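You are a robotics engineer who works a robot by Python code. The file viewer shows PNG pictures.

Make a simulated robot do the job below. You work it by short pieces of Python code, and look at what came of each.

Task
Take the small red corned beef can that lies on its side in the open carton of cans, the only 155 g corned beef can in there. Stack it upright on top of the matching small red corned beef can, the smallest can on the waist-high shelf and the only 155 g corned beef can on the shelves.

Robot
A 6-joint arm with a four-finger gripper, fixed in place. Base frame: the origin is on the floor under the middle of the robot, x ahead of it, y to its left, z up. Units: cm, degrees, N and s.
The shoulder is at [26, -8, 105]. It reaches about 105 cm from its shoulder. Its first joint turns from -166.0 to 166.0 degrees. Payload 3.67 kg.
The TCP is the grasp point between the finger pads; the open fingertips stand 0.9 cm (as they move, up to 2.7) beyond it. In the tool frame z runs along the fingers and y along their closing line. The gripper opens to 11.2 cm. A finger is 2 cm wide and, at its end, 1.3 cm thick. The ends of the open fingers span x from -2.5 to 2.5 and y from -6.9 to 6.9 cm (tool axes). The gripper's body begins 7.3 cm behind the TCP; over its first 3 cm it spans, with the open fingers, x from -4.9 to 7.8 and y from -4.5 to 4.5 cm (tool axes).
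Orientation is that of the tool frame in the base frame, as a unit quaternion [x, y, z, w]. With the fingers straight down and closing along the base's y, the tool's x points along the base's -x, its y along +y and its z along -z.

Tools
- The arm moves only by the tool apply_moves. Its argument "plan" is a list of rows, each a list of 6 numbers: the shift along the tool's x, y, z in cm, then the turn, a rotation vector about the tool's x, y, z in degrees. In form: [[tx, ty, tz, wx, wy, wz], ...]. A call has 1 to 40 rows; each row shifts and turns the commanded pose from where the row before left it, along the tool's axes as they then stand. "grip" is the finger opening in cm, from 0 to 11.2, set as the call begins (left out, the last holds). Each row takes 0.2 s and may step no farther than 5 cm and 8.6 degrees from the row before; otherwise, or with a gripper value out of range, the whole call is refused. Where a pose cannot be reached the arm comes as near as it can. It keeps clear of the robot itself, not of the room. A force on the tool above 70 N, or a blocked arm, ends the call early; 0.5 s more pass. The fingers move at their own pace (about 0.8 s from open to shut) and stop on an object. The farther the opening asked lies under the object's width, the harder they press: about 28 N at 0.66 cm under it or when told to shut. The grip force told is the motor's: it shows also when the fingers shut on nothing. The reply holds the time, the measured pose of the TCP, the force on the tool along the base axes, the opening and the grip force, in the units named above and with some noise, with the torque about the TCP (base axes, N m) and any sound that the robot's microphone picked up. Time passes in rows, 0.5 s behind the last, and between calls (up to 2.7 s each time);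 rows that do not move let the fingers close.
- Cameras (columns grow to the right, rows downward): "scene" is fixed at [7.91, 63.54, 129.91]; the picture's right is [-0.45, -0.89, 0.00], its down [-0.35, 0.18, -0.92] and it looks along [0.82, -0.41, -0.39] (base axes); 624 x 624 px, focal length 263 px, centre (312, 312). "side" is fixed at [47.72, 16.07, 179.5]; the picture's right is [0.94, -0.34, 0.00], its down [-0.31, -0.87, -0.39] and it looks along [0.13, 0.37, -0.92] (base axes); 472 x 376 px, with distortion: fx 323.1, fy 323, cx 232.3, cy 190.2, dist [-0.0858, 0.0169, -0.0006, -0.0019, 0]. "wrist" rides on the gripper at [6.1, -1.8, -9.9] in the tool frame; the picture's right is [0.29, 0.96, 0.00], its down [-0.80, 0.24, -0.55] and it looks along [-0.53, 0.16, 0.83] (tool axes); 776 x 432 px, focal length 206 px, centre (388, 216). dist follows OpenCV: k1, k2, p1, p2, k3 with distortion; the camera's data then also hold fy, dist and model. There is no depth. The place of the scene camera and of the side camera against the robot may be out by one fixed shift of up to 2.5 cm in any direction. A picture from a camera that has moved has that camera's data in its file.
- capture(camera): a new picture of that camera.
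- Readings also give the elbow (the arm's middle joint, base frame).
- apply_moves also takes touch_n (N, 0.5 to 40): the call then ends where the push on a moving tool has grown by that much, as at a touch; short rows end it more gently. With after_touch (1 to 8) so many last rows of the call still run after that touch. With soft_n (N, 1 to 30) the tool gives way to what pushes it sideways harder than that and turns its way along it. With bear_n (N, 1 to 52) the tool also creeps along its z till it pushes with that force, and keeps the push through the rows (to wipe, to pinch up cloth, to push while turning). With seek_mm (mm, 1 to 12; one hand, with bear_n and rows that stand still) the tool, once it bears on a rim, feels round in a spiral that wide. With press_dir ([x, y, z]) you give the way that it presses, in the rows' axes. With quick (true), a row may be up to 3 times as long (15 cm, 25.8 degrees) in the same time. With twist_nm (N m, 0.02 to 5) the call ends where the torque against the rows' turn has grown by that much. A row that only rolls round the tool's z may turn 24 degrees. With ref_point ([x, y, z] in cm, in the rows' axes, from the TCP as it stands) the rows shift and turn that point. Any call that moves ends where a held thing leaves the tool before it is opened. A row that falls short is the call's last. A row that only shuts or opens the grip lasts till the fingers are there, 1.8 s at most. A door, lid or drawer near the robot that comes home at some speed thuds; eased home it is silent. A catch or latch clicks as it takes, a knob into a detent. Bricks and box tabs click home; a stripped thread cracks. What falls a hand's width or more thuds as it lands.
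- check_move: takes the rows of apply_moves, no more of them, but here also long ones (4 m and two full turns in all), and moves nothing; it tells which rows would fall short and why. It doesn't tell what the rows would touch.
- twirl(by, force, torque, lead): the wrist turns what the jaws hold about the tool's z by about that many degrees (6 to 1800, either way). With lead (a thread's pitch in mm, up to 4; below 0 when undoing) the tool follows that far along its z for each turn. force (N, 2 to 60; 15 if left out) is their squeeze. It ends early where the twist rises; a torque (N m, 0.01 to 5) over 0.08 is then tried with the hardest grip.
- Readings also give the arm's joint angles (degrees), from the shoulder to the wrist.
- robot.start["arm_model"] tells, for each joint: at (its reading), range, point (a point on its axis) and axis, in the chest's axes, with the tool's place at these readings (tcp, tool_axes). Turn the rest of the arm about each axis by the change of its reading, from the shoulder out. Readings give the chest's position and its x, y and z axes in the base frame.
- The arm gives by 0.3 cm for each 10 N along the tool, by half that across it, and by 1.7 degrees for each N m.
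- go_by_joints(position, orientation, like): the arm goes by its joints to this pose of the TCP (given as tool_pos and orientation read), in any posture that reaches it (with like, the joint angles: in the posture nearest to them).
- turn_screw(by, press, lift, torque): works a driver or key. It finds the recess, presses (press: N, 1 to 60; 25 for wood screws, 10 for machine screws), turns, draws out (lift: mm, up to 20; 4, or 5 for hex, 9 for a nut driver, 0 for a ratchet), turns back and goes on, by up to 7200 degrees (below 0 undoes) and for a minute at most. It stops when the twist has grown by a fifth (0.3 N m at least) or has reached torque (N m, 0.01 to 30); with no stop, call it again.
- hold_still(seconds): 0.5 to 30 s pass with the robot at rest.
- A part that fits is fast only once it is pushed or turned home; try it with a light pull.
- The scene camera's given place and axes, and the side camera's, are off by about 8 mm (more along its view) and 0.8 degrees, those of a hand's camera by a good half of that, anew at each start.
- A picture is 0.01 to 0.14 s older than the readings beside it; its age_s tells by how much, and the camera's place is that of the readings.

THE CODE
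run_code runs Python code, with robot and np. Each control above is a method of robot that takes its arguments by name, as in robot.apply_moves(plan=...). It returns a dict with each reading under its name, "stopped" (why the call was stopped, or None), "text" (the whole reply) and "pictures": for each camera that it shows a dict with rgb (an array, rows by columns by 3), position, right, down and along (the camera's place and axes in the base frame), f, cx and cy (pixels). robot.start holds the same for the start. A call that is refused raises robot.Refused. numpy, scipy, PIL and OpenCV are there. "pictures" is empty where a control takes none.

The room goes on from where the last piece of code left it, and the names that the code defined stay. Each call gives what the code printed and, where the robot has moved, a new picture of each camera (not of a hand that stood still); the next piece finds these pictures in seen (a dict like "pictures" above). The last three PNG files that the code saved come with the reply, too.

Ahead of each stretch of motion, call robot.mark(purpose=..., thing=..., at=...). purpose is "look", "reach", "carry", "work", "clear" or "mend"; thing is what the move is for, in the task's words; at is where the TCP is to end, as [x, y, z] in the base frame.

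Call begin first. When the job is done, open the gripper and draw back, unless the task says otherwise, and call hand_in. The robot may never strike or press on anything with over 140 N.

Request:
begin()

```text
The code runs in /workdir/runs/start0.
t: 0.0
tool_pos: [21.98, 49.61, 122.45]
orientation: [0.001, 1.0, -0.001, -0.001]
force: [0.4, 0.4, 0.7]
ft_torque: [-0.01, 0.01, -0.03]
gripper_width: 11.22
gripper_force: 0.0
joint angles: [-100.9, 21.9, 0.0, 69.0, 0.1, 89.0, 100.9]
elbow: [22.24, 11.17, 142.91]
chest position: [26.09, 0.14, 104.84]
chest axes: [[1.0, -0.0002, -0.0009], [0.0002, 1.0, -0.0011], [0.0009, 0.0011, 1.0]]
at 0 s; pictures: scene, wrist, side
```

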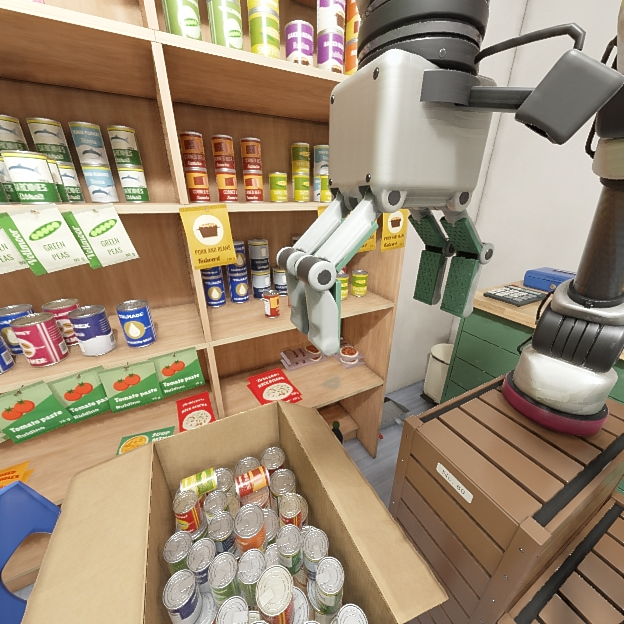

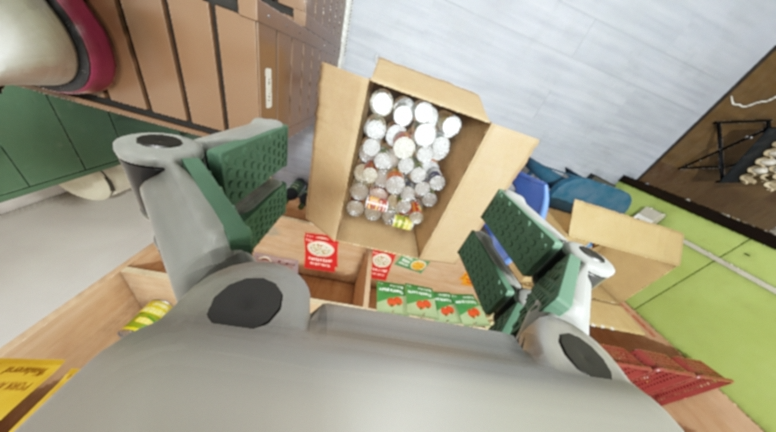

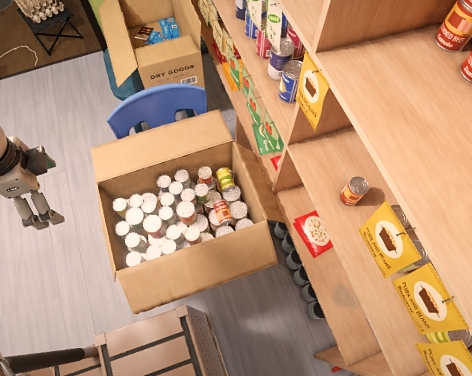

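```python
from PIL import Image
import cv2
S=robot.start
print(S.keys())
for k,v in S['pictures'].items():
    print(k,{a:(b if a!='rgb' else b.shape) for a,b in v.items()})
print(S['arm_model'])
def crop(p,x0,y0,x1,y1,s,name):
    im=Image.fromarray(p['rgb'][y0:y1,x0:x1]).resize(((x1-x0)*s,(y1-y0)*s),Image.BICUBIC)
    im.save(name)
P0=S['pictures']
crop(P0['scene'],160,430,320,560,6,'a.png')
crop(P0['side'],170,150,290,250,8,'b.png')
crop(P0['wrist'],330,150,450,250,8,'c.png')
```

```text
dict_keys(['stopped', 'text', 't', 'tool_pos', 'orientation', 'force', 'ft_torque', 'gripper_width', 'gripper_force', 'joint angles', 'elbow', 'chest position', 'chest axes', 'pictures', 'arm_model'])
scene {'position': array([  7.91,  63.54, 129.91]), 'right': array([-0.4485, -0.8938,  0.    ]), 'down': array([-0.3509,  0.1761, -0.9197]), 'along': array([ 0.822 , -0.4125, -0.3926]), 'f': 262.9, 'cx': 312.0, 'cy': 312.0, 'age_s': 0.059, 'rgb': (624, 624, 3)}
wrist {'position': array([ 16.01,  47.74, 132.34]), 'right': array([-0.289 ,  0.9573, -0.001 ]), 'down': array([0.7971, 0.2413, 0.5534]), 'along': array([ 0.53  ,  0.1592, -0.8329]), 'f': 206.0, 'cx': 388.0, 'cy': 216.0, 'age_s': 0.027, 'rgb': (432, 776, 3)}
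side {'position': array([ 47.72,  16.07, 179.5 ]), 'right': array([ 0.9408, -0.3391,  0.    ]), 'down': array([-0.3119, -0.8654, -0.3923]), 'along': array([ 0.133 ,  0.3691, -0.9198]), 'f': 323.1, 'cx': 232.3, 'cy': 190.2, 'fy': 323.0, 'dist': array([-0.0858,  0.0169, -0.0006, -0.0019,  0.    ]), 'model': 'radial', 'age_s': 0.073, 'rgb': (376, 472, 3)}
{'at': [-100.89, 21.87, 0.0, 69.02, 0.05, 89.05, 100.85], 'range': [[-164.0, 164.0], [-84.0, 118.0], [0.0, 0.0], [2.0, 147.0], [-164.0, 164.0], [-115.0, 115.0], [-172.0, 172.0]], 'point': [[-0.09, -8.1, -14.91], [-0.1, -8.11, 0.09], [-1.01, -3.47, 11.9], [-3.82, 11.01, 37.97], [-6.11, 22.88, 41.8], [-4.16, 49.28, 41.42], [-4.17, 49.3, 34.42]], 'axis': [[0.0009, 0.0011, -1.0], [-0.982, -0.1889, -0.0011], [0.0, 0.0, 0.0], [-0.982, -0.1889, -0.0011], [-0.1889, 0.9819, -0.0146], [-0.982, -0.1889, -0.0002], [-0.0002, 0.002, -1.0]], 'slides': [False, False, False, False, False, False, False], 'tcp': [-4.17, 49.33, 17.77], 'tool_axes': [[-1.0, -0.0007, 0.0002], [-0.0007, 1.0, 0.002], [-0.0002, 0.002, -1.0]]}
at 0 s; pictures: a.png, b.png, c.png
```

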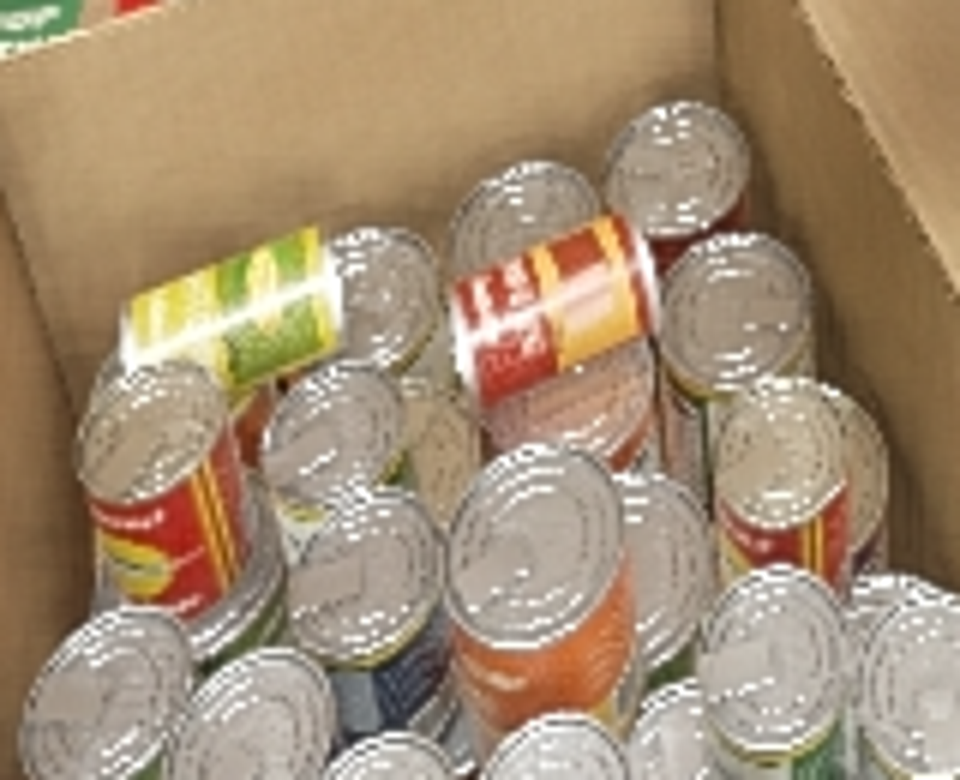

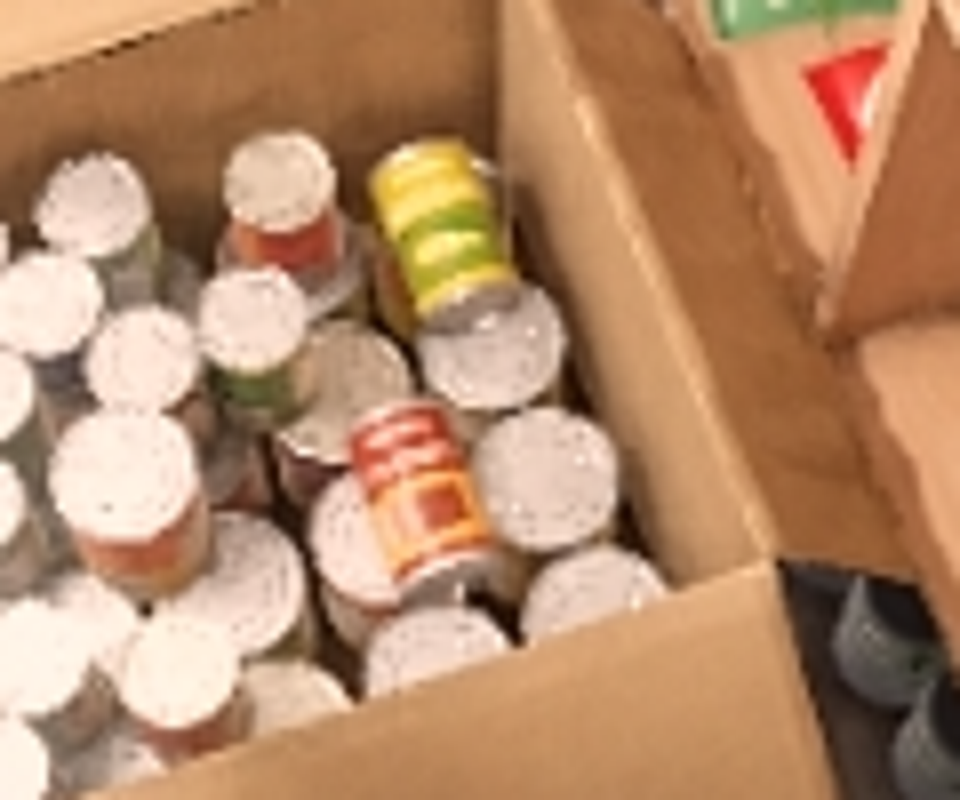

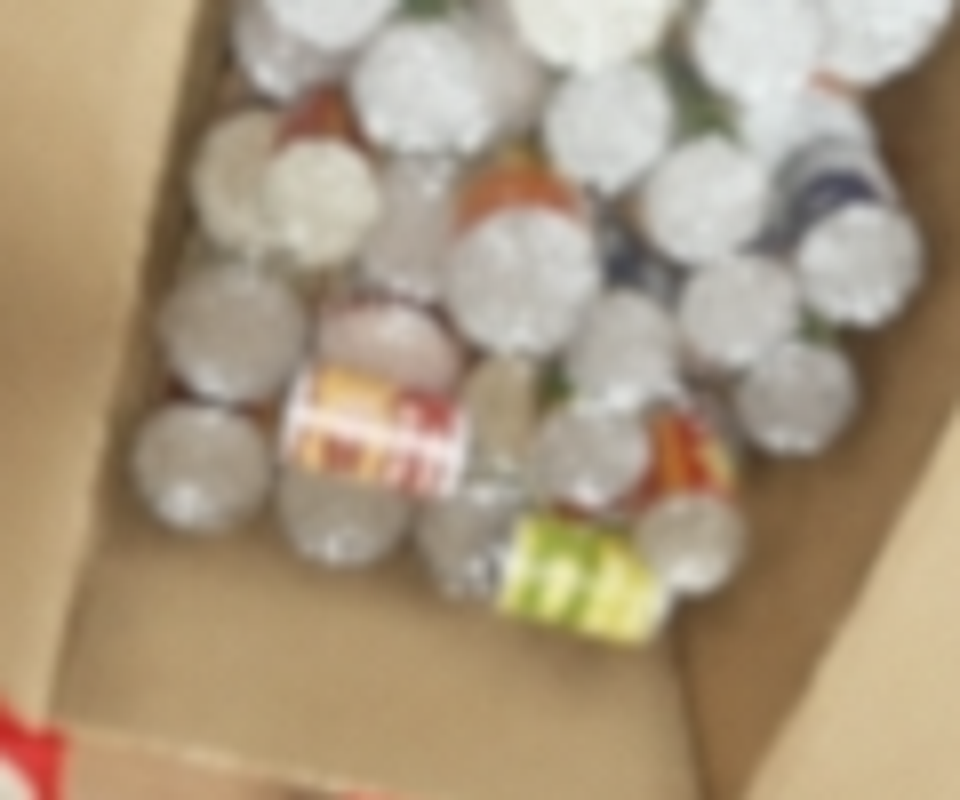

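```python
def ray(p,u,v):
    if 'dist' in p:
        K=np.array([[p['f'],0,p['cx']],[0,p.get('fy',p['f']),p['cy']],[0,0,1]])
        x,y=cv2.undistortPoints(np.array([[[u,v]]],float),K,np.array(p['dist']))[0,0]
    else:
        x=(u-p['cx'])/p['f']; y=(v-p['cy'])/p['f']
    d=p['along']+x*p['right']+y*p['down']
    return np.array(p['position'],float), d/np.linalg.norm(d)
def proj(p,X):
    X=np.atleast_2d(X)-p['position']
    z=X@p['along']; x=X@p['right']/z; y=X@p['down']/z
    if 'dist' in p:
        k1,k2,p1,p2,k3=p['dist']; r2=x*x+y*y
        c=1+k1*r2+k2*r2*r2+k3*r2**3
        x,y=x*c+2*p1*x*y+p2*(r2+2*x*x), y*c+p1*(r2+2*y*y)+2*p2*x*y
    return np.stack([p['cx']+p['f']*x,p['cy']+p.get('fy',p['f'])*y],1)
def tri(obs):
    A=np.zeros((3,3));b=np.zeros(3);R=[]
    for p,u,v in obs:
        o,d=ray(p,u,v);M=np.eye(3)-np.outer(d,d);A+=M;b+=M@o;R.append((o,M))
    X=np.linalg.solve(A,b)
    return X.round(2),[round(float(np.linalg.norm(M@(X-o))),2) for o,M in R]
def onz(p,u,v,z):
    o,d=ray(p,u,v);return o+d*(z-o[2])/d[2]
sc,sd,wr=P0['scene'],P0['side'],P0['wrist']
print(tri([(sc,252,481),(sd,222.6,212),(wr,376.4,203.5)]))
print(tri([(sc,252,481),(sd,222.6,212)]))
print(tri([(sc,271,303),(sd,354,191)]))
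crop(sc,190,230,400,370,5,'a.png')
crop(sd,320,150,420,250,9,'b.png')
Image.fromarray(sd['rgb']).resize((472*3,376*3),Image.BICUBIC).save('c.png')
```

```text
(array([58.26, 56.31, 59.1 ]), [0.37, 0.56, 0.9])
(array([58.29, 56.78, 59.11]), [0.13, 0.13])
(array([92.18, 37.52, 96.25]), [0.0, 0.0])
at 0 s; pictures: a.png, b.png, c.png
```

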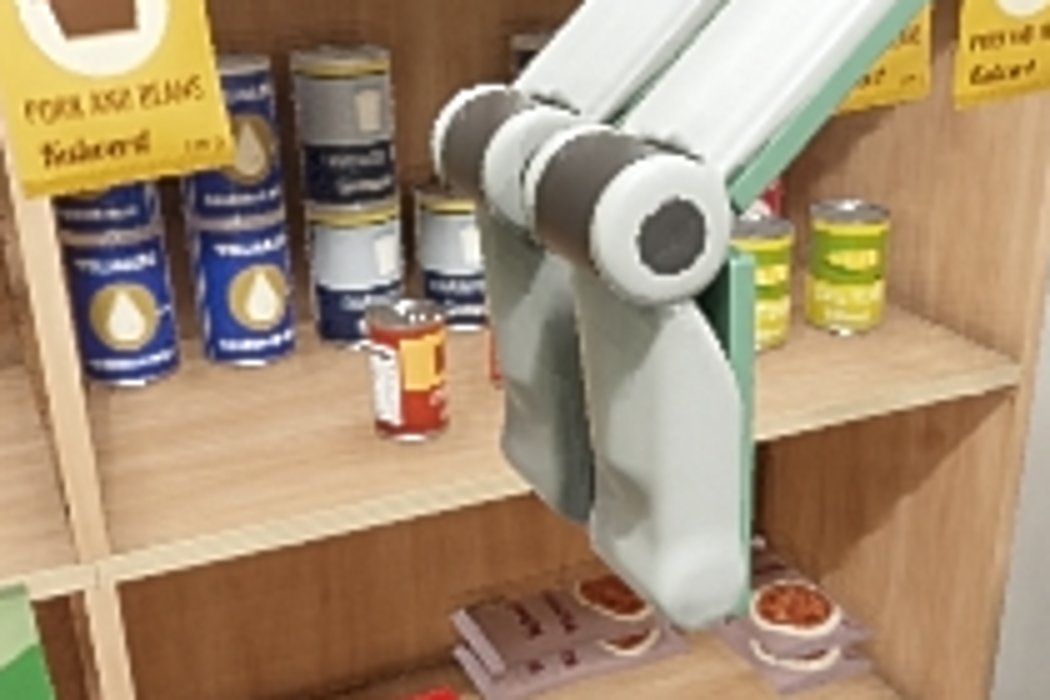

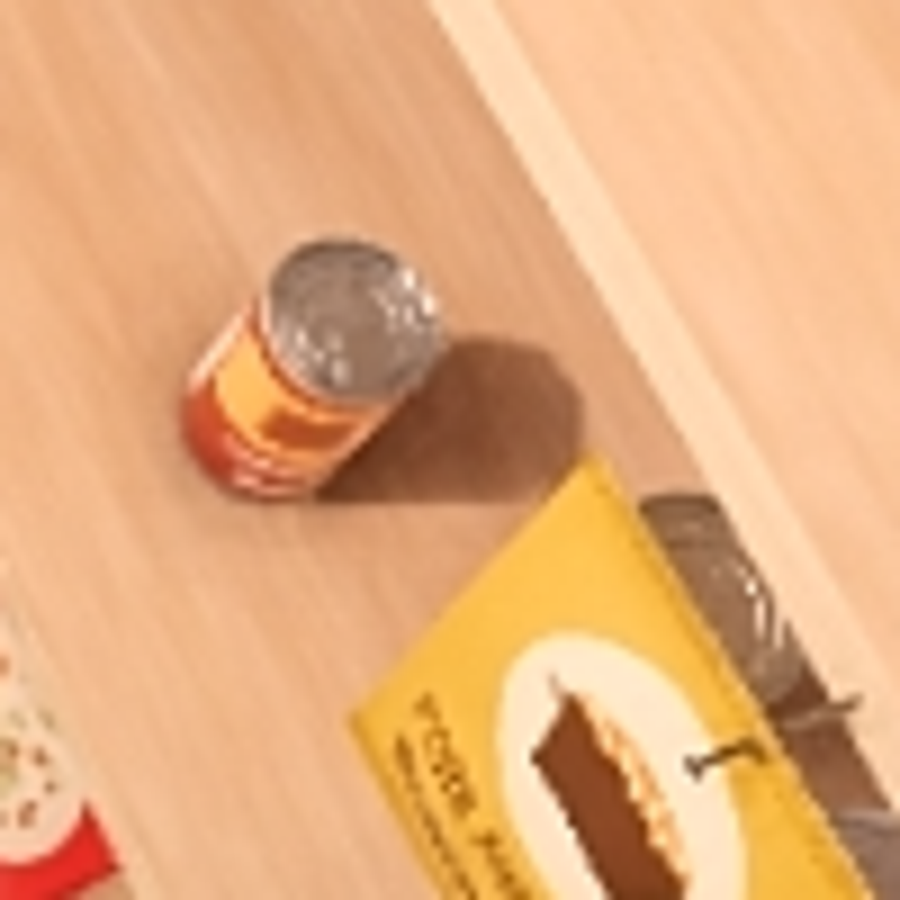

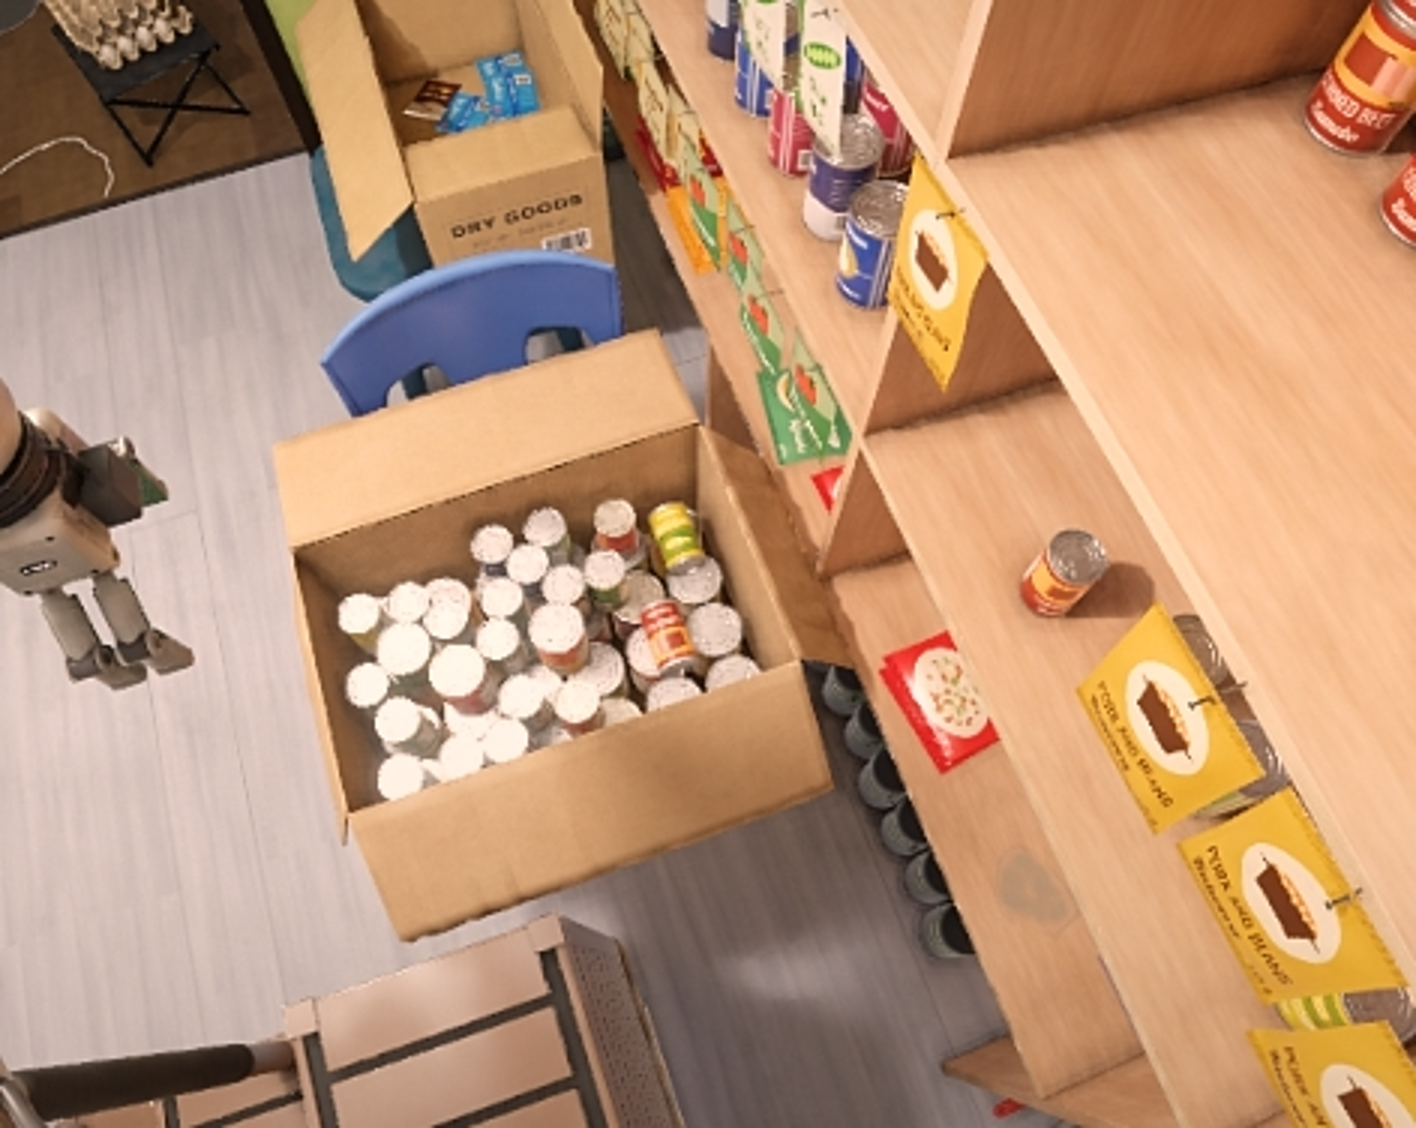

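```python
crop(sc,160,180,420,420,5,'a.png')
crop(sc,0,380,460,624,3,'b.png')
crop(wr,280,30,560,290,4,'c.png')
```

```text
at 0 s; pictures: a.png, b.png, c.png
```

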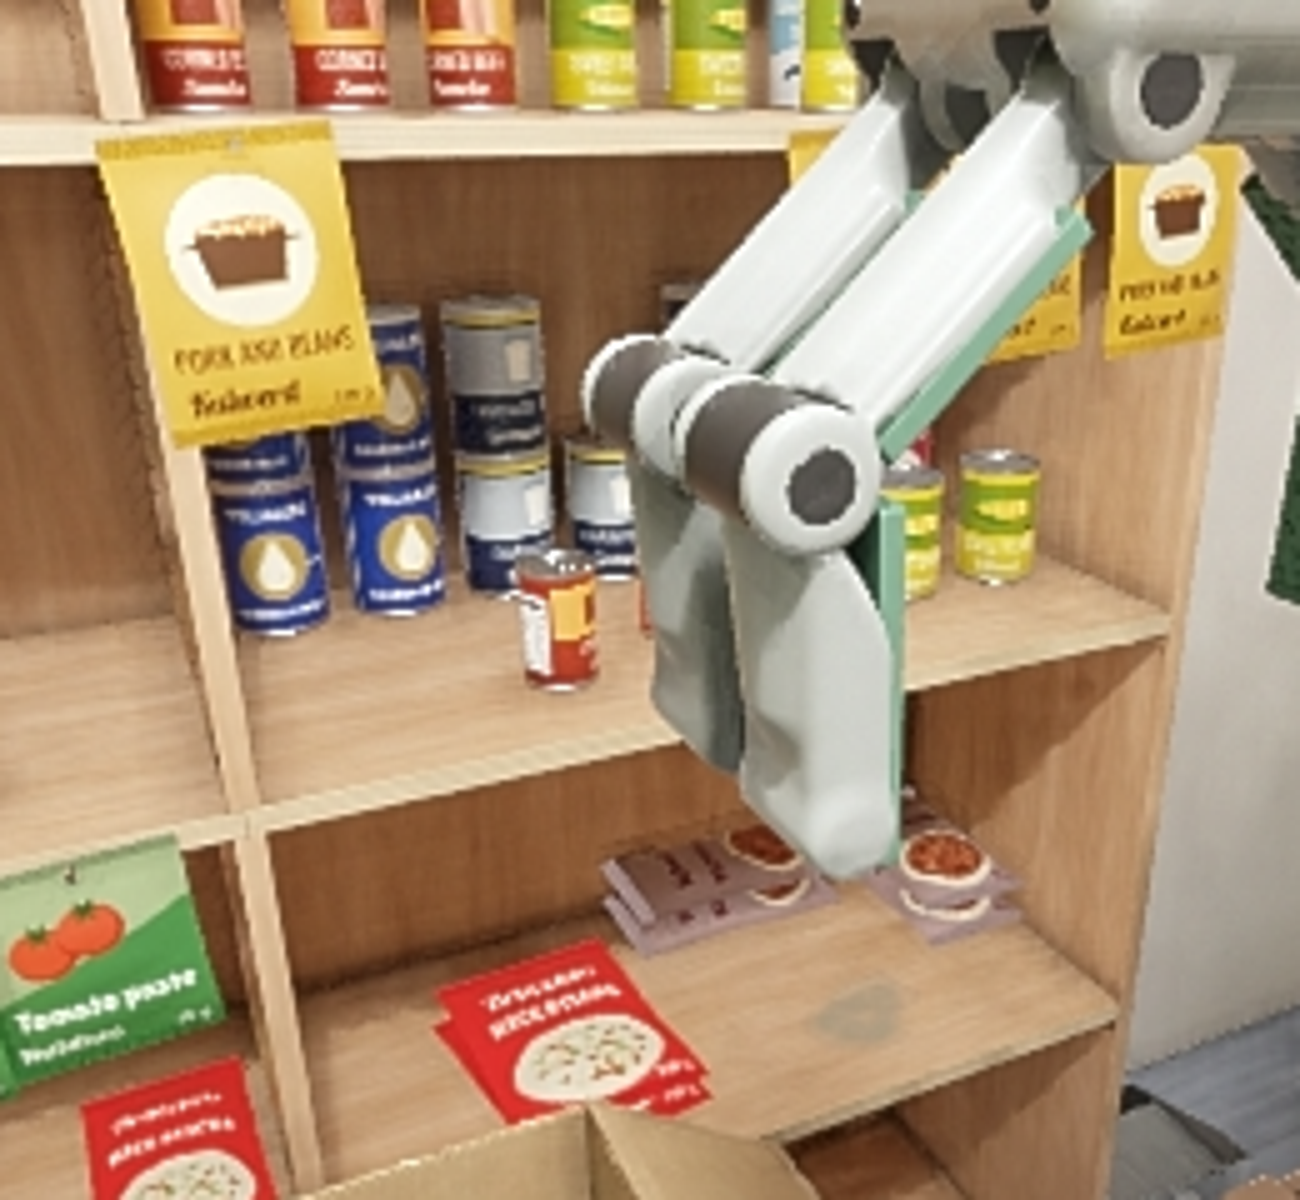

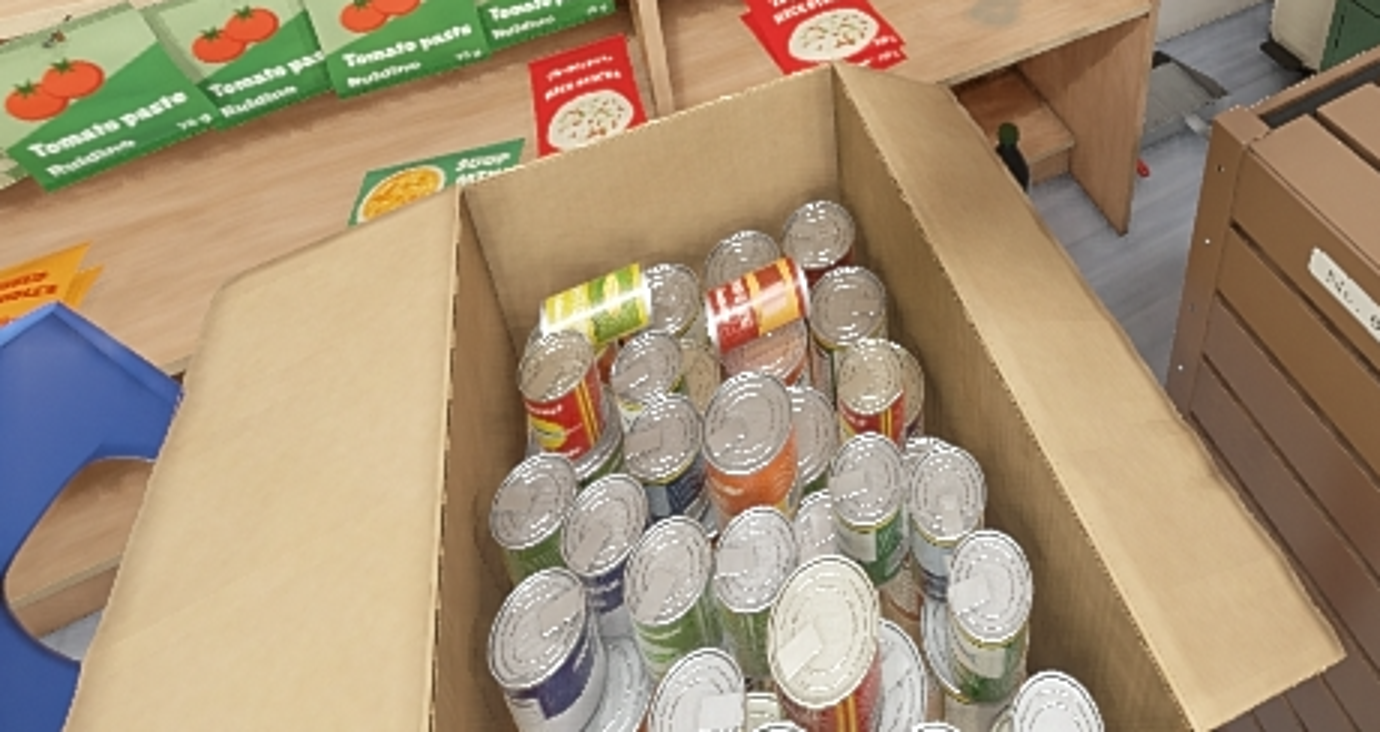

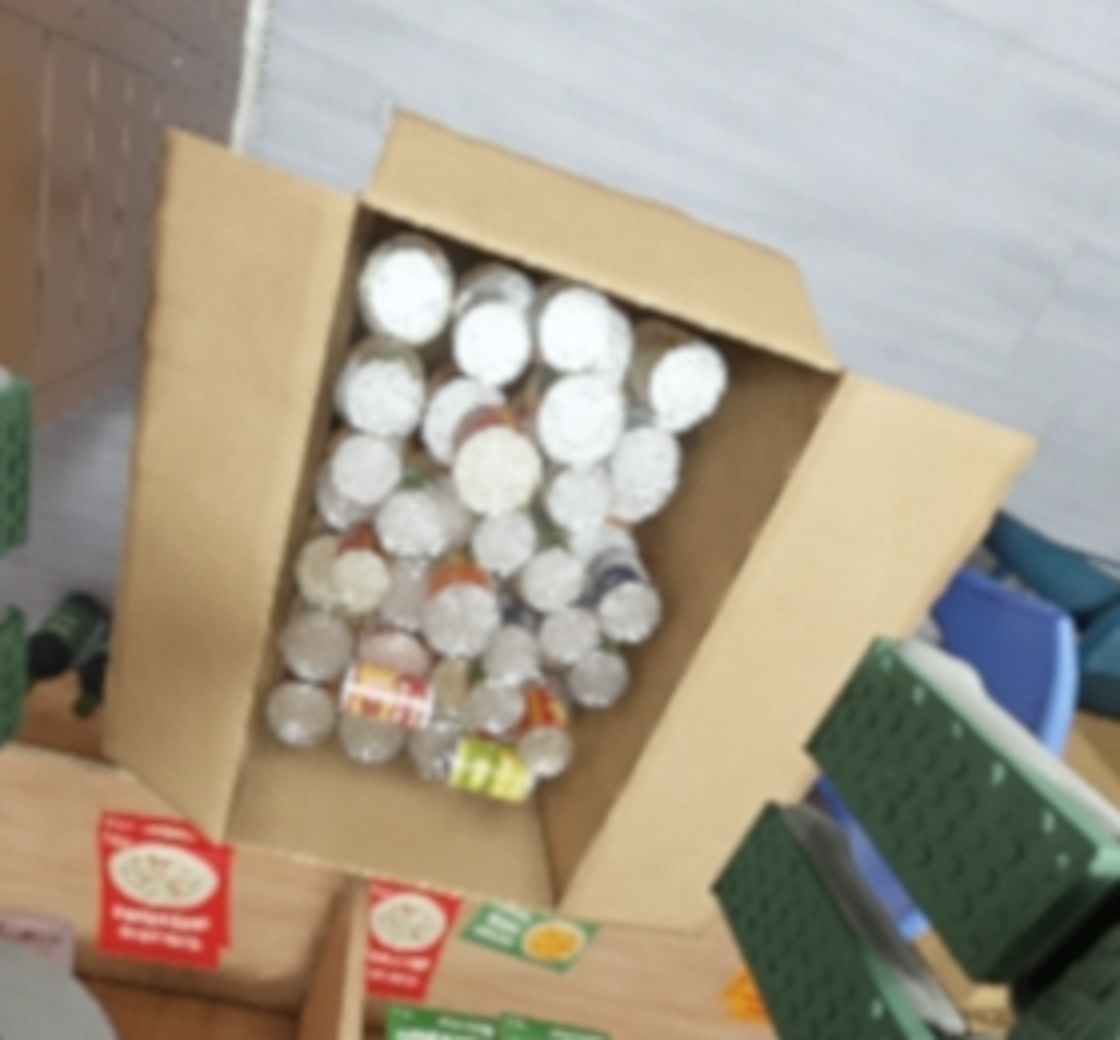

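```python
def A(u,v): return (sc,160+u/5-.5,180+v/5-.5)     # a.png
def B(u,v): return (sc,u/3-.5,380+v/3-.5)
def C(u,v): return (wr,280+u/4-.5,30+v/4-.5)
def D(u,v): return (sd,u/3-.5,v/3-.5)
def SD8(u,v): return (sd,170+u/8-.5,150+v/8-.5)
def SC6(u,v): return (sc,160+u/6-.5,430+v/6-.5)
def W8(u,v): return (wr,330+u/8-.5,150+v/8-.5)
items={
'carton far right':[B(835,65),C(222,842),D(802,660)],
'carton far left':[B(460,187),C(558,908),D(700,424)],
'carton near left':[C(842,372),D(295,548)],
'carton near right':[C(360,198),D(348,812)],
'flap right far':[B(940,85),C(103,752),D(832,790)],
'flap right near':[B(1343,655),C(170,128),D(402,940)],
'shelf div edge':[A(245,815),D(866,436)],
'upper shelf div':[A(120,120),D(945,160)],
'pkt1 bl':[A(175,445),D(890,300)],
'pkt1 br':[A(385,412),D(945,390)],
'pkt1 tr':[A(328,121),D(988,258)],
'orange can top':[SC6(535,545),SD8(124,475),W8(522,280)],
'red can right top':[SC6(780,452),SD8(180,668),W8(320,200)],
'can right top':[SC6(737,310),SD8(437,665),W8(232,330)],
'can far right top':[SC6(678,170),SD8(595,612),W8(200,465)],
'can far top':[SC6(527,228),SD8(545,478),W8(342,505)],
'can far2 top':[SC6(370,298),SD8(492,345),W8(478,535)],
'can left top':[SC6(335,430),SD8(252,318),W8(590,450)],
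'can under':[SC6(568,395),SD8(378,540),W8(390,360)],
'can left2':[SC6(367,572),SD8(143,358),W8(622,345)],
'can low':[SC6(635,565),SD8(232,580),W8(425,230)],
'lying top end':[SC6(635,275),SD8(448,580),W8(298,412)],
'lying bottom end':[SC6(478,345),SD8(398,430),W8(455,448)],
'shelfcan top':[A(556,562),(sd,320+353/9-.5,150+322/9-.5)],
'shelfcan bot':[A(562,675),(sd,320+268/9-.5,150+422/9-.5)],
}
for k,o in items.items(): print(k,*tri(o), '| 2cam', tri([x for x in o if x[0] is not wr])[0] if len(o)==3 else '')
```

```text
carton far right [70.54 43.92 72.3 ] [0.32, 0.79, 0.66] | 2cam [70.61 44.35 72.14]
carton far left [70.4  78.01 71.97] [0.39, 0.99, 0.63] | 2cam [70.35 78.26 72.55]
carton near left [17.68 77.36 73.15] [0.98, 0.98] | 2cam 
carton near right [17.62 43.94 75.32] [0.52, 0.52] | 2cam 
flap right far [70.11 30.51 63.95] [1.34, 1.25, 0.27] | 2cam [70.36 31.11 63.68]
flap right near [17.59 30.78 64.39] [0.71, 0.93, 0.27] | 2cam [17.66 31.21 64.04]
shelf div edge [82.62 60.38 90.95] [0.03, 0.03] | 2cam 
upper shelf div [ 82.36  60.43 129.03] [0.1, 0.1] | 2cam 
pkt1 bl [ 81.12  60.66 113.6 ] [0.02, 0.02] | 2cam 
pkt1 br [ 80.98  50.14 114.45] [0.23, 0.23] | 2cam 
pkt1 tr [ 81.01  51.16 129.05] [0.07, 0.07] | 2cam 
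orange can top [44.92 59.81 66.19] [0.46, 0.54, 0.98] | 2cam [44.93 60.31 66.29]
red can right top [44.53 50.47 64.92] [0.48, 0.54, 1.01] | 2cam [44.63 50.98 64.97]
can right top [55.96 48.4  57.01] [0.45, 0.96, 1.32] | 2cam [56.11 49.08 56.95]
can far right top [64.28 48.43 56.89] [0.5, 0.84, 1.26] | 2cam [64.4  49.09 56.76]
can far top [64.57 56.14 56.75] [0.48, 0.58, 1.03] | 2cam [64.62 56.68 56.71]
can far2 top [64.47 63.82 56.61] [0.35, 0.68, 1.0] | 2cam [64.5  64.31 56.73]
can left top [52.97 65.8  65.07] [0.39, 0.61, 0.99] | 2cam [52.98 66.25 65.31]
can under [55.73 56.29 56.24] [0.69, 0.34, 1.01] | 2cam [55.82 56.77 56.4 ]
can left2 [47.37 65.48 65.04] [0.39, 0.72, 1.1] | 2cam [47.41 65.97 65.35]
can low [47.9  56.05 56.92] [0.28, 0.86, 1.07] | 2cam [47.99 56.58 57.02]
lying top end [58.15 52.29 59.04] [0.63, 0.34, 0.95] | 2cam [58.18 52.8  58.88]
lying bottom end [58.07 60.16 59.22] [0.03, 0.62, 0.63] | 2cam [58.12 60.43 59.44]
shelfcan top [ 91.96  37.46 100.46] [0.03, 0.03] | 2cam 
shelfcan bot [92.31 37.52 91.79] [0.1, 0.1] | 2cam
at 0 s; pictures: none, as the robot has not moved
```

```python
from scipy.spatial.transform import Rotation as Rot, Slerp
from scipy.optimize import least_squares
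am=S['arm_model']
Cp=np.array(S['chest position']); Ca=np.array(S['chest axes']).T
def fk(q,pts=False):
    T=np.eye(4); P=[]
    for i in range(7):
        a=np.array(am['axis'][i]); p=np.array(am['point'][i])
        P.append(Cp+Ca@(T[:3,:3]@p+T[:3,3]))
        if np.linalg.norm(a)<.5: continue
        R=Rot.from_rotvec(a/np.linalg.norm(a)*np.radians(q[i]-am['at'][i])).as_matrix()
        Ti=np.eye(4);Ti[:3,:3]=R;Ti[:3,3]=p-R@p
        T=T@Ti
    pos=Cp+Ca@(T[:3,:3]@np.array(am['tcp'])+T[:3,3])
    R=Ca@T[:3,:3]@np.array(am['tool_axes']).T
    return (pos,R,np.array(P)) if pts else (pos,R)
idx=[0,1,3,4,5,6]
def ik(pos,R,q0):
    def f(x):
        q=np.zeros(7);q[idx]=x;p,Rr=fk(q)
        return np.r_[p-pos,30*Rot.from_matrix(Rr@R.T).as_rotvec()]
    r=least_squares(f,np.array(q0,float)[idx]);q=np.zeros(7);q[idx]=r.x
    return q,np.linalg.norm(r.fun)
def frame(x,z):
    z=np.array(z,float);z/=np.linalg.norm(z);x=np.array(x,float);x-=z*(x@z);x/=np.linalg.norm(x)
    return np.stack([x,np.cross(z,x),z],1)
q0=S['joint angles']
print(fk(q0))
Rpick=frame([0,-1,0],[0,0,-1])
def sweep(wps,q,n=8,show=True):
    for (p0,R0),(p1,R1) in zip(wps[:-1],wps[1:]):
        sl=Slerp([0,1],Rot.from_matrix([R0,R1]))
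        for s in np.linspace(0,1,n+1)[1:]:
            p=np.array(p0)*(1-s)+np.array(p1)*s
            q,e=ik(p,sl(s).as_matrix(),q)
            if show: print(p.round(1),q.round(0),round(e,2),fk(q,True)[2][[3,5]].round(0).tolist())
    return q
R0=Rot.from_quat(S['orientation']).as_matrix()
qp=sweep([(S['tool_pos'],R0),([58,56.4,82],Rpick),([58,56.4,60],Rpick)],q0,4)
for yaw in (0,20,35):
    print('yaw',yaw)
    Rpl=frame([0,0,1],[np.cos(np.radians(yaw)),np.sin(np.radians(yaw)),0])
    sweep([([58,56.4,82],Rpick),(np.array([92,37.5,107])-18*Rpl[:,2],Rpl),([92,37.5,107],Rpl)],qp,8)
def onx(p,u,v,x):
    o,d=ray(p,u,v);return (o+d*(x-o[0])/d[0]).round(1)
for uv in [(1157,602),(1078,688),(1160,832),(1263,775)]: print(onx(*D(*uv),81))
```

```text
(array([ 21.90859101,  49.52194136, 122.53673244]), array([[-9.99998483e-01,  2.15851143e-04, -2.08844054e-03],
       [ 2.12292472e-04,  1.00000184e+00,  1.42060400e-03],
       [ 2.09036318e-03,  1.42019916e-03, -9.99999839e-01]]))
[ 31.   51.3 112.3] [-92.  25.   0.  79.   0.  76.  69.] 0.0 [[25.0, 14.0, 142.0], [31.0, 51.0, 136.0]]
[ 40.   53.  102.2] [-83.  33.   0.  82.   0.  65.  38.] 0.0 [[29.0, 18.0, 138.0], [40.0, 53.0, 126.0]]
[49.  54.7 92.1] [-76.  44.   0.  78.  -0.  58.   8.] 0.0 [[34.0, 24.0, 132.0], [49.0, 55.0, 116.0]]
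[58.  56.4 82. ] [-69.  59.   0.  66.  -0.  56. -21.] 0.0 [[40.0, 28.0, 124.0], [58.0, 56.0, 106.0]]
[58.  56.4 76.5] [-69.  63.   0.  65.  -0.  51. -21.] 0.0 [[40.0, 29.0, 120.0], [58.0, 56.0, 100.0]]
[58.  56.4 71. ] [-69.  68.   0.  63.  -0.  48. -21.] 0.0 [[41.0, 30.0, 117.0], [58.0, 56.0, 95.0]]
[58.  56.4 65.5] [-69.  74.   0.  60.  -0.  46. -21.] 0.0 [[41.0, 31.0, 113.0], [58.0, 56.0, 89.0]]
[58.  56.4 60. ] [-69.  81.   0.  55.  -0.  44. -21.] 0.0 [[41.0, 32.0, 108.0], [58.0, 56.0, 84.0]]
yaw 0
[60.  54.  85.1] [-71.  56.   0.  68. -13.  60. -21.] 0.0 [[39.0, 27.0, 125.0], [56.0, 57.0, 108.0]]
[62.  51.7 88.2] [-72.  54.   0.  73. -26.  64. -22.] 0.0 [[37.0, 27.0, 127.0], [54.0, 57.0, 110.0]]
[64.  49.3 91.4] [-72.  51.   0.  80. -39.  66. -23.] 0.0 [[37.0, 26.0, 129.0], [52.0, 57.0, 110.0]]
[66.  47.  94.5] [-72.  48.   0.  88. -53.  67. -22.] 0.0 [[36.0, 25.0, 130.0], [50.0, 55.0, 110.0]]
[68.  44.6 97.6] [-71.  44.   0.  97. -68.  68. -21.] 0.0 [[36.0, 23.0, 132.0], [49.0, 52.0, 110.0]]
[ 70.   42.2 100.8] [-69.  41.   0. 106. -84.  70. -20.] 0.0 [[37.0, 21.0, 134.0], [48.0, 48.0, 109.0]]
[ 72.   39.9 103.9] [ -64.   38.    0.  115. -101.   74.  -19.] 0.0 [[39.0, 18.0, 136.0], [49.0, 43.0, 108.0]]
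[ 74.   37.5 107. ] [ -58.   35.    0.  122. -120.   78.  -20.] 0.0 [[41.0, 15.0, 138.0], [50.0, 38.0, 107.0]]
[ 76.2  37.5 107. ] [ -56.   36.    0.  120. -122.   76.  -21.] 0.0 [[42.0, 15.0, 137.0], [53.0, 38.0, 107.0]]
[ 78.5  37.5 107. ] [ -54.   37.    0.  117. -124.   75.  -21.] 0.0 [[43.0, 15.0, 137.0], [55.0, 38.0, 107.0]]
[ 80.8  37.5 107. ] [ -51.   38.    0.  115. -125.   73.  -22.] 0.0 [[44.0, 15.0, 136.0], [57.0, 38.0, 107.0]]
[ 83.   37.5 107. ] [ -50.   39.    0.  112. -127.   72.  -23.] 0.0 [[45.0, 15.0, 135.0], [59.0, 38.0, 107.0]]
[ 85.2  37.5 107. ] [ -48.   40.    0.  109. -128.   70.  -23.] 0.0 [[46.0, 15.0, 135.0], [62.0, 38.0, 107.0]]
[ 87.5  37.5 107. ] [ -46.   42.    0.  106. -129.   68.  -24.] 0.0 [[48.0, 14.0, 134.0], [64.0, 38.0, 107.0]]
[ 89.8  37.5 107. ] [ -44.   43.    0.  103. -130.   67.  -25.] 0.0 [[49.0, 14.0, 133.0], [66.0, 38.0, 107.0]]
[ 92.   37.5 107. ] [ -43.   45.    0.  100. -131.   65.  -26.] 0.0 [[50.0, 14.0, 132.0], [68.0, 37.0, 107.0]]
yaw 20
[60.1 53.3 85.1] [-71.  54.   0.  73. -15.  56. -21.] 0.0 [[38.0, 27.0, 127.0], [56.0, 56.0, 108.0]]
[62.3 50.1 88.2] [-72.  49.   0.  83. -32.  55. -20.] 0.0 [[37.0, 25.0, 129.0], [53.0, 54.0, 110.0]]
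[64.4 47.  91.4] [-71.  45.   0.  94. -50.  54. -16.] 0.0 [[36.0, 23.0, 132.0], [51.0, 52.0, 110.0]]
[66.5 43.9 94.5] [-70.  40.   0. 105. -70.  54. -11.] 0.0 [[36.0, 21.0, 135.0], [49.0, 48.0, 110.0]]
[68.7 40.7 97.6] [-67.  36.   0. 116. -91.  57.  -7.] 0.0 [[37.0, 18.0, 137.0], [48.0, 43.0, 109.0]]
[ 70.8  37.6 100.8] [ -61.   32.    0.  125. -112.   62.   -4.] 0.0 [[39.0, 15.0, 139.0], [48.0, 37.0, 108.0]]
[ 72.9  34.5 103.9] [ -52.   29.    0.  132. -135.   68.   -4.] 0.0 [[41.0, 11.0, 140.0], [50.0, 30.0, 107.0]]
[ 75.1  31.3 107. ] [ -40.   27.    0.  135. -159.   73.   -6.] 0.0 [[44.0, 7.0, 141.0], [53.0, 23.0, 107.0]]
[ 77.2  32.1 107. ] [ -39.   29.    0.  131. -160.   71.   -7.] 0.0 [[45.0, 7.0, 140.0], [55.0, 24.0, 107.0]]
[ 79.3  32.9 107. ] [ -38.   30.    0.  128. -160.   69.   -7.] 0.0 [[46.0, 7.0, 140.0], [57.0, 25.0, 107.0]]
[ 81.4  33.7 107. ] [ -37.   32.    0.  124. -161.   67.   -8.] 0.0 [[47.0, 8.0, 139.0], [59.0, 26.0, 107.0]]
[ 83.5  34.4 107. ] [ -37.   34.    0.  120. -162.   65.   -8.] 0.0 [[47.0, 8.0, 138.0], [61.0, 26.0, 107.0]]
[ 85.7  35.2 107. ] [ -36.   35.    0.  117. -162.   63.   -8.] 0.0 [[49.0, 8.0, 137.0], [63.0, 27.0, 107.0]]
[ 87.8  36.  107. ] [ -35.   37.    0.  113. -163.   61.   -9.] 0.0 [[50.0, 9.0, 136.0], [66.0, 28.0, 107.0]]
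[ 89.9  36.7 107. ] [ -34.   39.    0.  109. -163.   59.   -9.] 0.0 [[51.0, 9.0, 135.0], [68.0, 29.0, 107.0]]
[ 92.   37.5 107. ] [ -34.   41.    0.  104. -163.   56.  -10.] 0.0 [[52.0, 9.0, 134.0], [70.0, 29.0, 107.0]]
yaw 35
[60.4 52.7 85.1] [-70.  53.   0.  77. -17.  52. -21.] 0.0 [[38.0, 26.0, 127.0], [55.0, 55.0, 108.0]]
[62.8 49.1 88.2] [-71.  47.   0.  90. -37.  48. -17.] 0.0 [[37.0, 24.0, 131.0], [53.0, 52.0, 109.0]]
[65.2 45.4 91.4] [-70.  41.   0. 103. -60.  45.  -9.] 0.0 [[37.0, 21.0, 134.0], [50.0, 48.0, 110.0]]
[67.6 41.8 94.5] [-66.  36.   0. 116. -87.  47.  -0.] 0.0 [[37.0, 18.0, 137.0], [49.0, 42.0, 109.0]]
[70.  38.1 97.6] [ -59.   32.    0.  126. -113.   52.    6.] 0.0 [[39.0, 14.0, 139.0], [49.0, 36.0, 108.0]]
[ 72.4  34.5 100.8] [ -50.   29.    0.  133. -139.   59.    8.] 0.0 [[41.0, 10.0, 140.0], [50.0, 29.0, 107.0]]
[ 74.8  30.8 103.9] [ -37.   27.    0.  136. -165.   66.    7.] 0.0 [[44.0, 6.0, 141.0], [53.0, 21.0, 107.0]]
[ 77.3  27.2 107. ] [ -24.   26.    0.  133. -192.   70.    4.] 0.0 [[46.0, 1.0, 141.0], [58.0, 14.0, 107.0]]
[ 79.1  28.5 107. ] [ -25.   28.    0.  130. -191.   68.    4.] 0.0 [[47.0, 2.0, 141.0], [60.0, 15.0, 107.0]]
[ 80.9  29.8 107. ] [ -25.   29.    0.  126. -191.   66.    5.] 0.0 [[48.0, 2.0, 140.0], [62.0, 16.0, 107.0]]
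[ 82.8  31.  107. ] [ -26.   31.    0.  122. -191.   63.    5.] 0.0 [[49.0, 3.0, 139.0], [63.0, 17.0, 107.0]]
[ 84.6  32.3 107. ] [ -26.   33.    0.  118. -190.   61.    5.] 0.0 [[50.0, 4.0, 138.0], [65.0, 19.0, 107.0]]
[ 86.5  33.6 107. ] [ -26.   34.    0.  114. -190.   59.    5.] 0.0 [[50.0, 4.0, 138.0], [67.0, 20.0, 107.0]]
[ 88.3  34.9 107. ] [ -27.   36.    0.  110. -190.   57.    5.] 0.0 [[51.0, 5.0, 137.0], [69.0, 21.0, 107.0]]
[ 90.2  36.2 107. ] [ -27.   38.    0.  106. -190.   54.    6.] 0.0 [[52.0, 5.0, 136.0], [71.0, 23.0, 107.0]]
[ 92.   37.5 107. ] [ -27.   40.    0.  101. -190.   52.    6.] 0.0 [[53.0, 6.0, 135.0], [73.0, 24.0, 107.0]]
[ 81.   26.3 125.8]
[ 81.   25.2 111. ]
[ 81.   13.7 112.2]
[ 81.   14.8 126.7]
at 0 s; pictures: none, as the robot has not moved
```

```python
crop(sc,260,0,624,380,3,'a.png')
crop(sd,0,110,100,250,8,'b.png')
tp=np.array(S['tool_pos'])
for pt in [(0,0,0),(6.1,-1.8,-9.9),(7.8,-1.8,-9.9),(10,-1.8,-12),(12,-1.8,-12),(0,6.9,0.9),(0,-6.9,0.9),(2.5,5.6,.9),(-2.5,5.6,.9),(2.5,-5.6,.9),(-2.5,-5.6,.9)]:
    X=tp+R0@np.array(pt)
    print(pt,((proj(sc,X)[0]-[260,0])*3).round(0),((proj(sd,X)[0]-[0,110])*8).round(0))
```

```text
(0, 0, 0) [395. 915.] [396. 698.]
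(6.1, -1.8, -9.9) [838. 425.] [-121.  685.]
(7.8, -1.8, -9.9) [984. 402.] [-201.  711.]
(10, -1.8, -12) [1351.  113.] [-382.  706.]
(12, -1.8, -12) [1769.  -13.] [-479.  737.]
(0, 6.9, 0.9) [ 155. 1004.] [383. 477.]
(0, -6.9, 0.9) [571. 905.] [451. 967.]
(2.5, 5.6, 0.9) [ 265. 1041.] [293. 549.]
(-2.5, 5.6, 0.9) [157. 952.] [484. 490.]
(2.5, -5.6, 0.9) [621. 943.] [343. 950.]
(-2.5, -5.6, 0.9) [473. 886.] [546. 884.]
at 0 s; pictures: a.png, b.png
```

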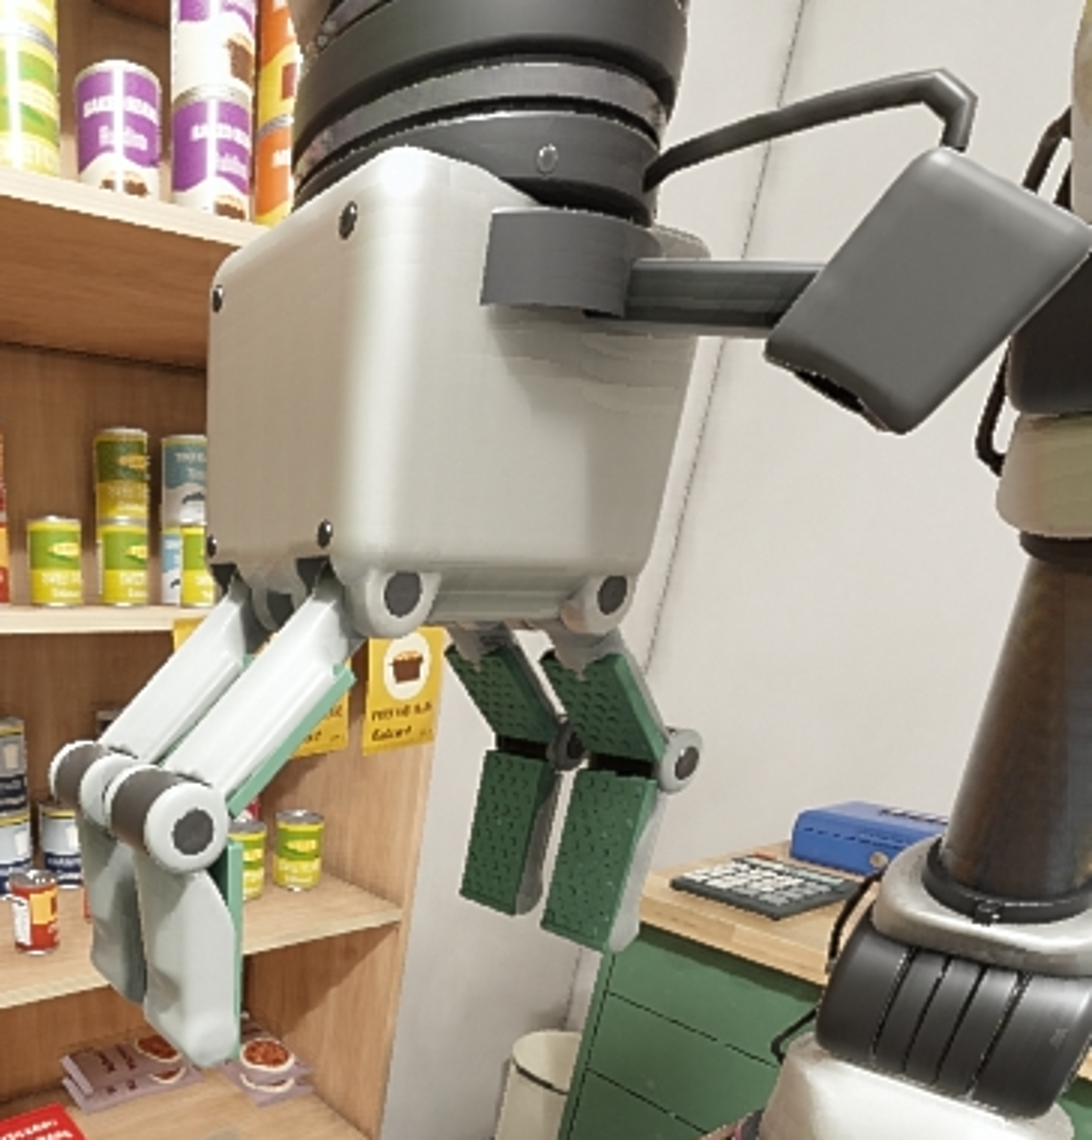

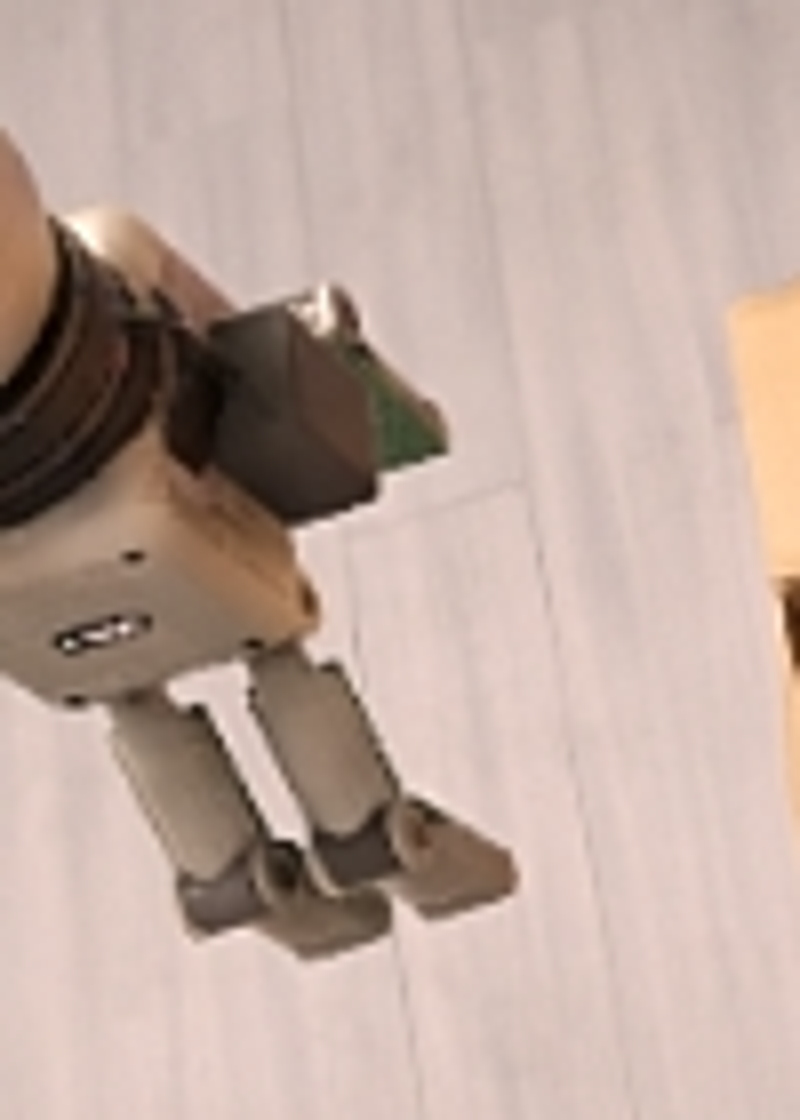

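```python
def pose(r): return np.array(r['tool_pos'],float),Rot.from_quat(r['orientation']).as_matrix()
def rows_of(p,R,poses):
    rows=[]
    for p1,R1 in poses:
        rows.append(np.r_[R.T@(p1-p),np.degrees(Rot.from_matrix(R.T@R1).as_rotvec())].tolist())
        p,R=p1,R1
    return rows
def bez(P,s):
    P=[np.array(x,float) for x in P]
    while len(P)>1: P=[a*(1-s)+b*s for a,b in zip(P[:-1],P[1:])]
    return P[0]
def sm(s): s=np.clip(s,0,1); return s*s*(3-2*s)
def curve(P,Ra,Rb,n,r0=0,r1=1):
    ss=np.linspace(0,1,400);pts=np.array([bez(P,s) for s in ss])
    L=np.r_[0,np.cumsum(np.linalg.norm(np.diff(pts,axis=0),axis=1))];L/=L[-1]
    sl=Slerp([0,1],Rot.from_matrix([Ra,Rb]));out=[]
    for t in np.linspace(0,1,n+1)[1:]:
        s=np.interp(sm(t),L,ss)
        out.append((bez(P,s),sl(float(sm((t-r0)/(r1-r0)))).as_matrix()))
    return out
def lim(rows):
    a=np.array(rows);return np.linalg.norm(a[:,:3],axis=1).max().round(2),np.linalg.norm(a[:,3:],axis=1).max().round(2)
p,R=pose(S)
tgt=np.array([58.2,56.3,70.0])
path=curve([p,[42,53.5,116],[58.2,56.3,98],tgt],R,Rpick,26,0,0.85)
rows=rows_of(p,R,path);print(lim(rows))
print(robot.check_move(plan=rows)['text'])
robot.mark(purpose='reach',thing='small red corned beef can lying in the carton',at=[58.2,56.3,59.8])
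r=robot.apply_moves(plan=rows,grip=8.4)
print(r['text'])
```

```text
(np.float64(3.96), np.float64(6.1))
every row is in reach
t: 6.1
tool_pos: [58.24, 56.44, 70.08]
orientation: [0.707, -0.707, 0.0, 0.0]
force: [-0.4, -0.3, -0.4]
ft_torque: [0.01, -0.01, 0.03]
gripper_width: 8.39
gripper_force: 0.1
joint angles: [-69.1, 68.9, 0.0, 63.5, -0.2, 47.4, -20.9]
elbow: [40.78, 30.43, 116.34]
joints allow a turn about the tool's z of: [190.0, -150.0]
chest position: [26.19, 0.18, 104.89]
chest axes: [[1.0, 0.0, -0.0014], [0.0, 1.0, -0.0016], [0.0014, 0.0016, 1.0]]
at 6 s; pictures: scene, wrist, side
```

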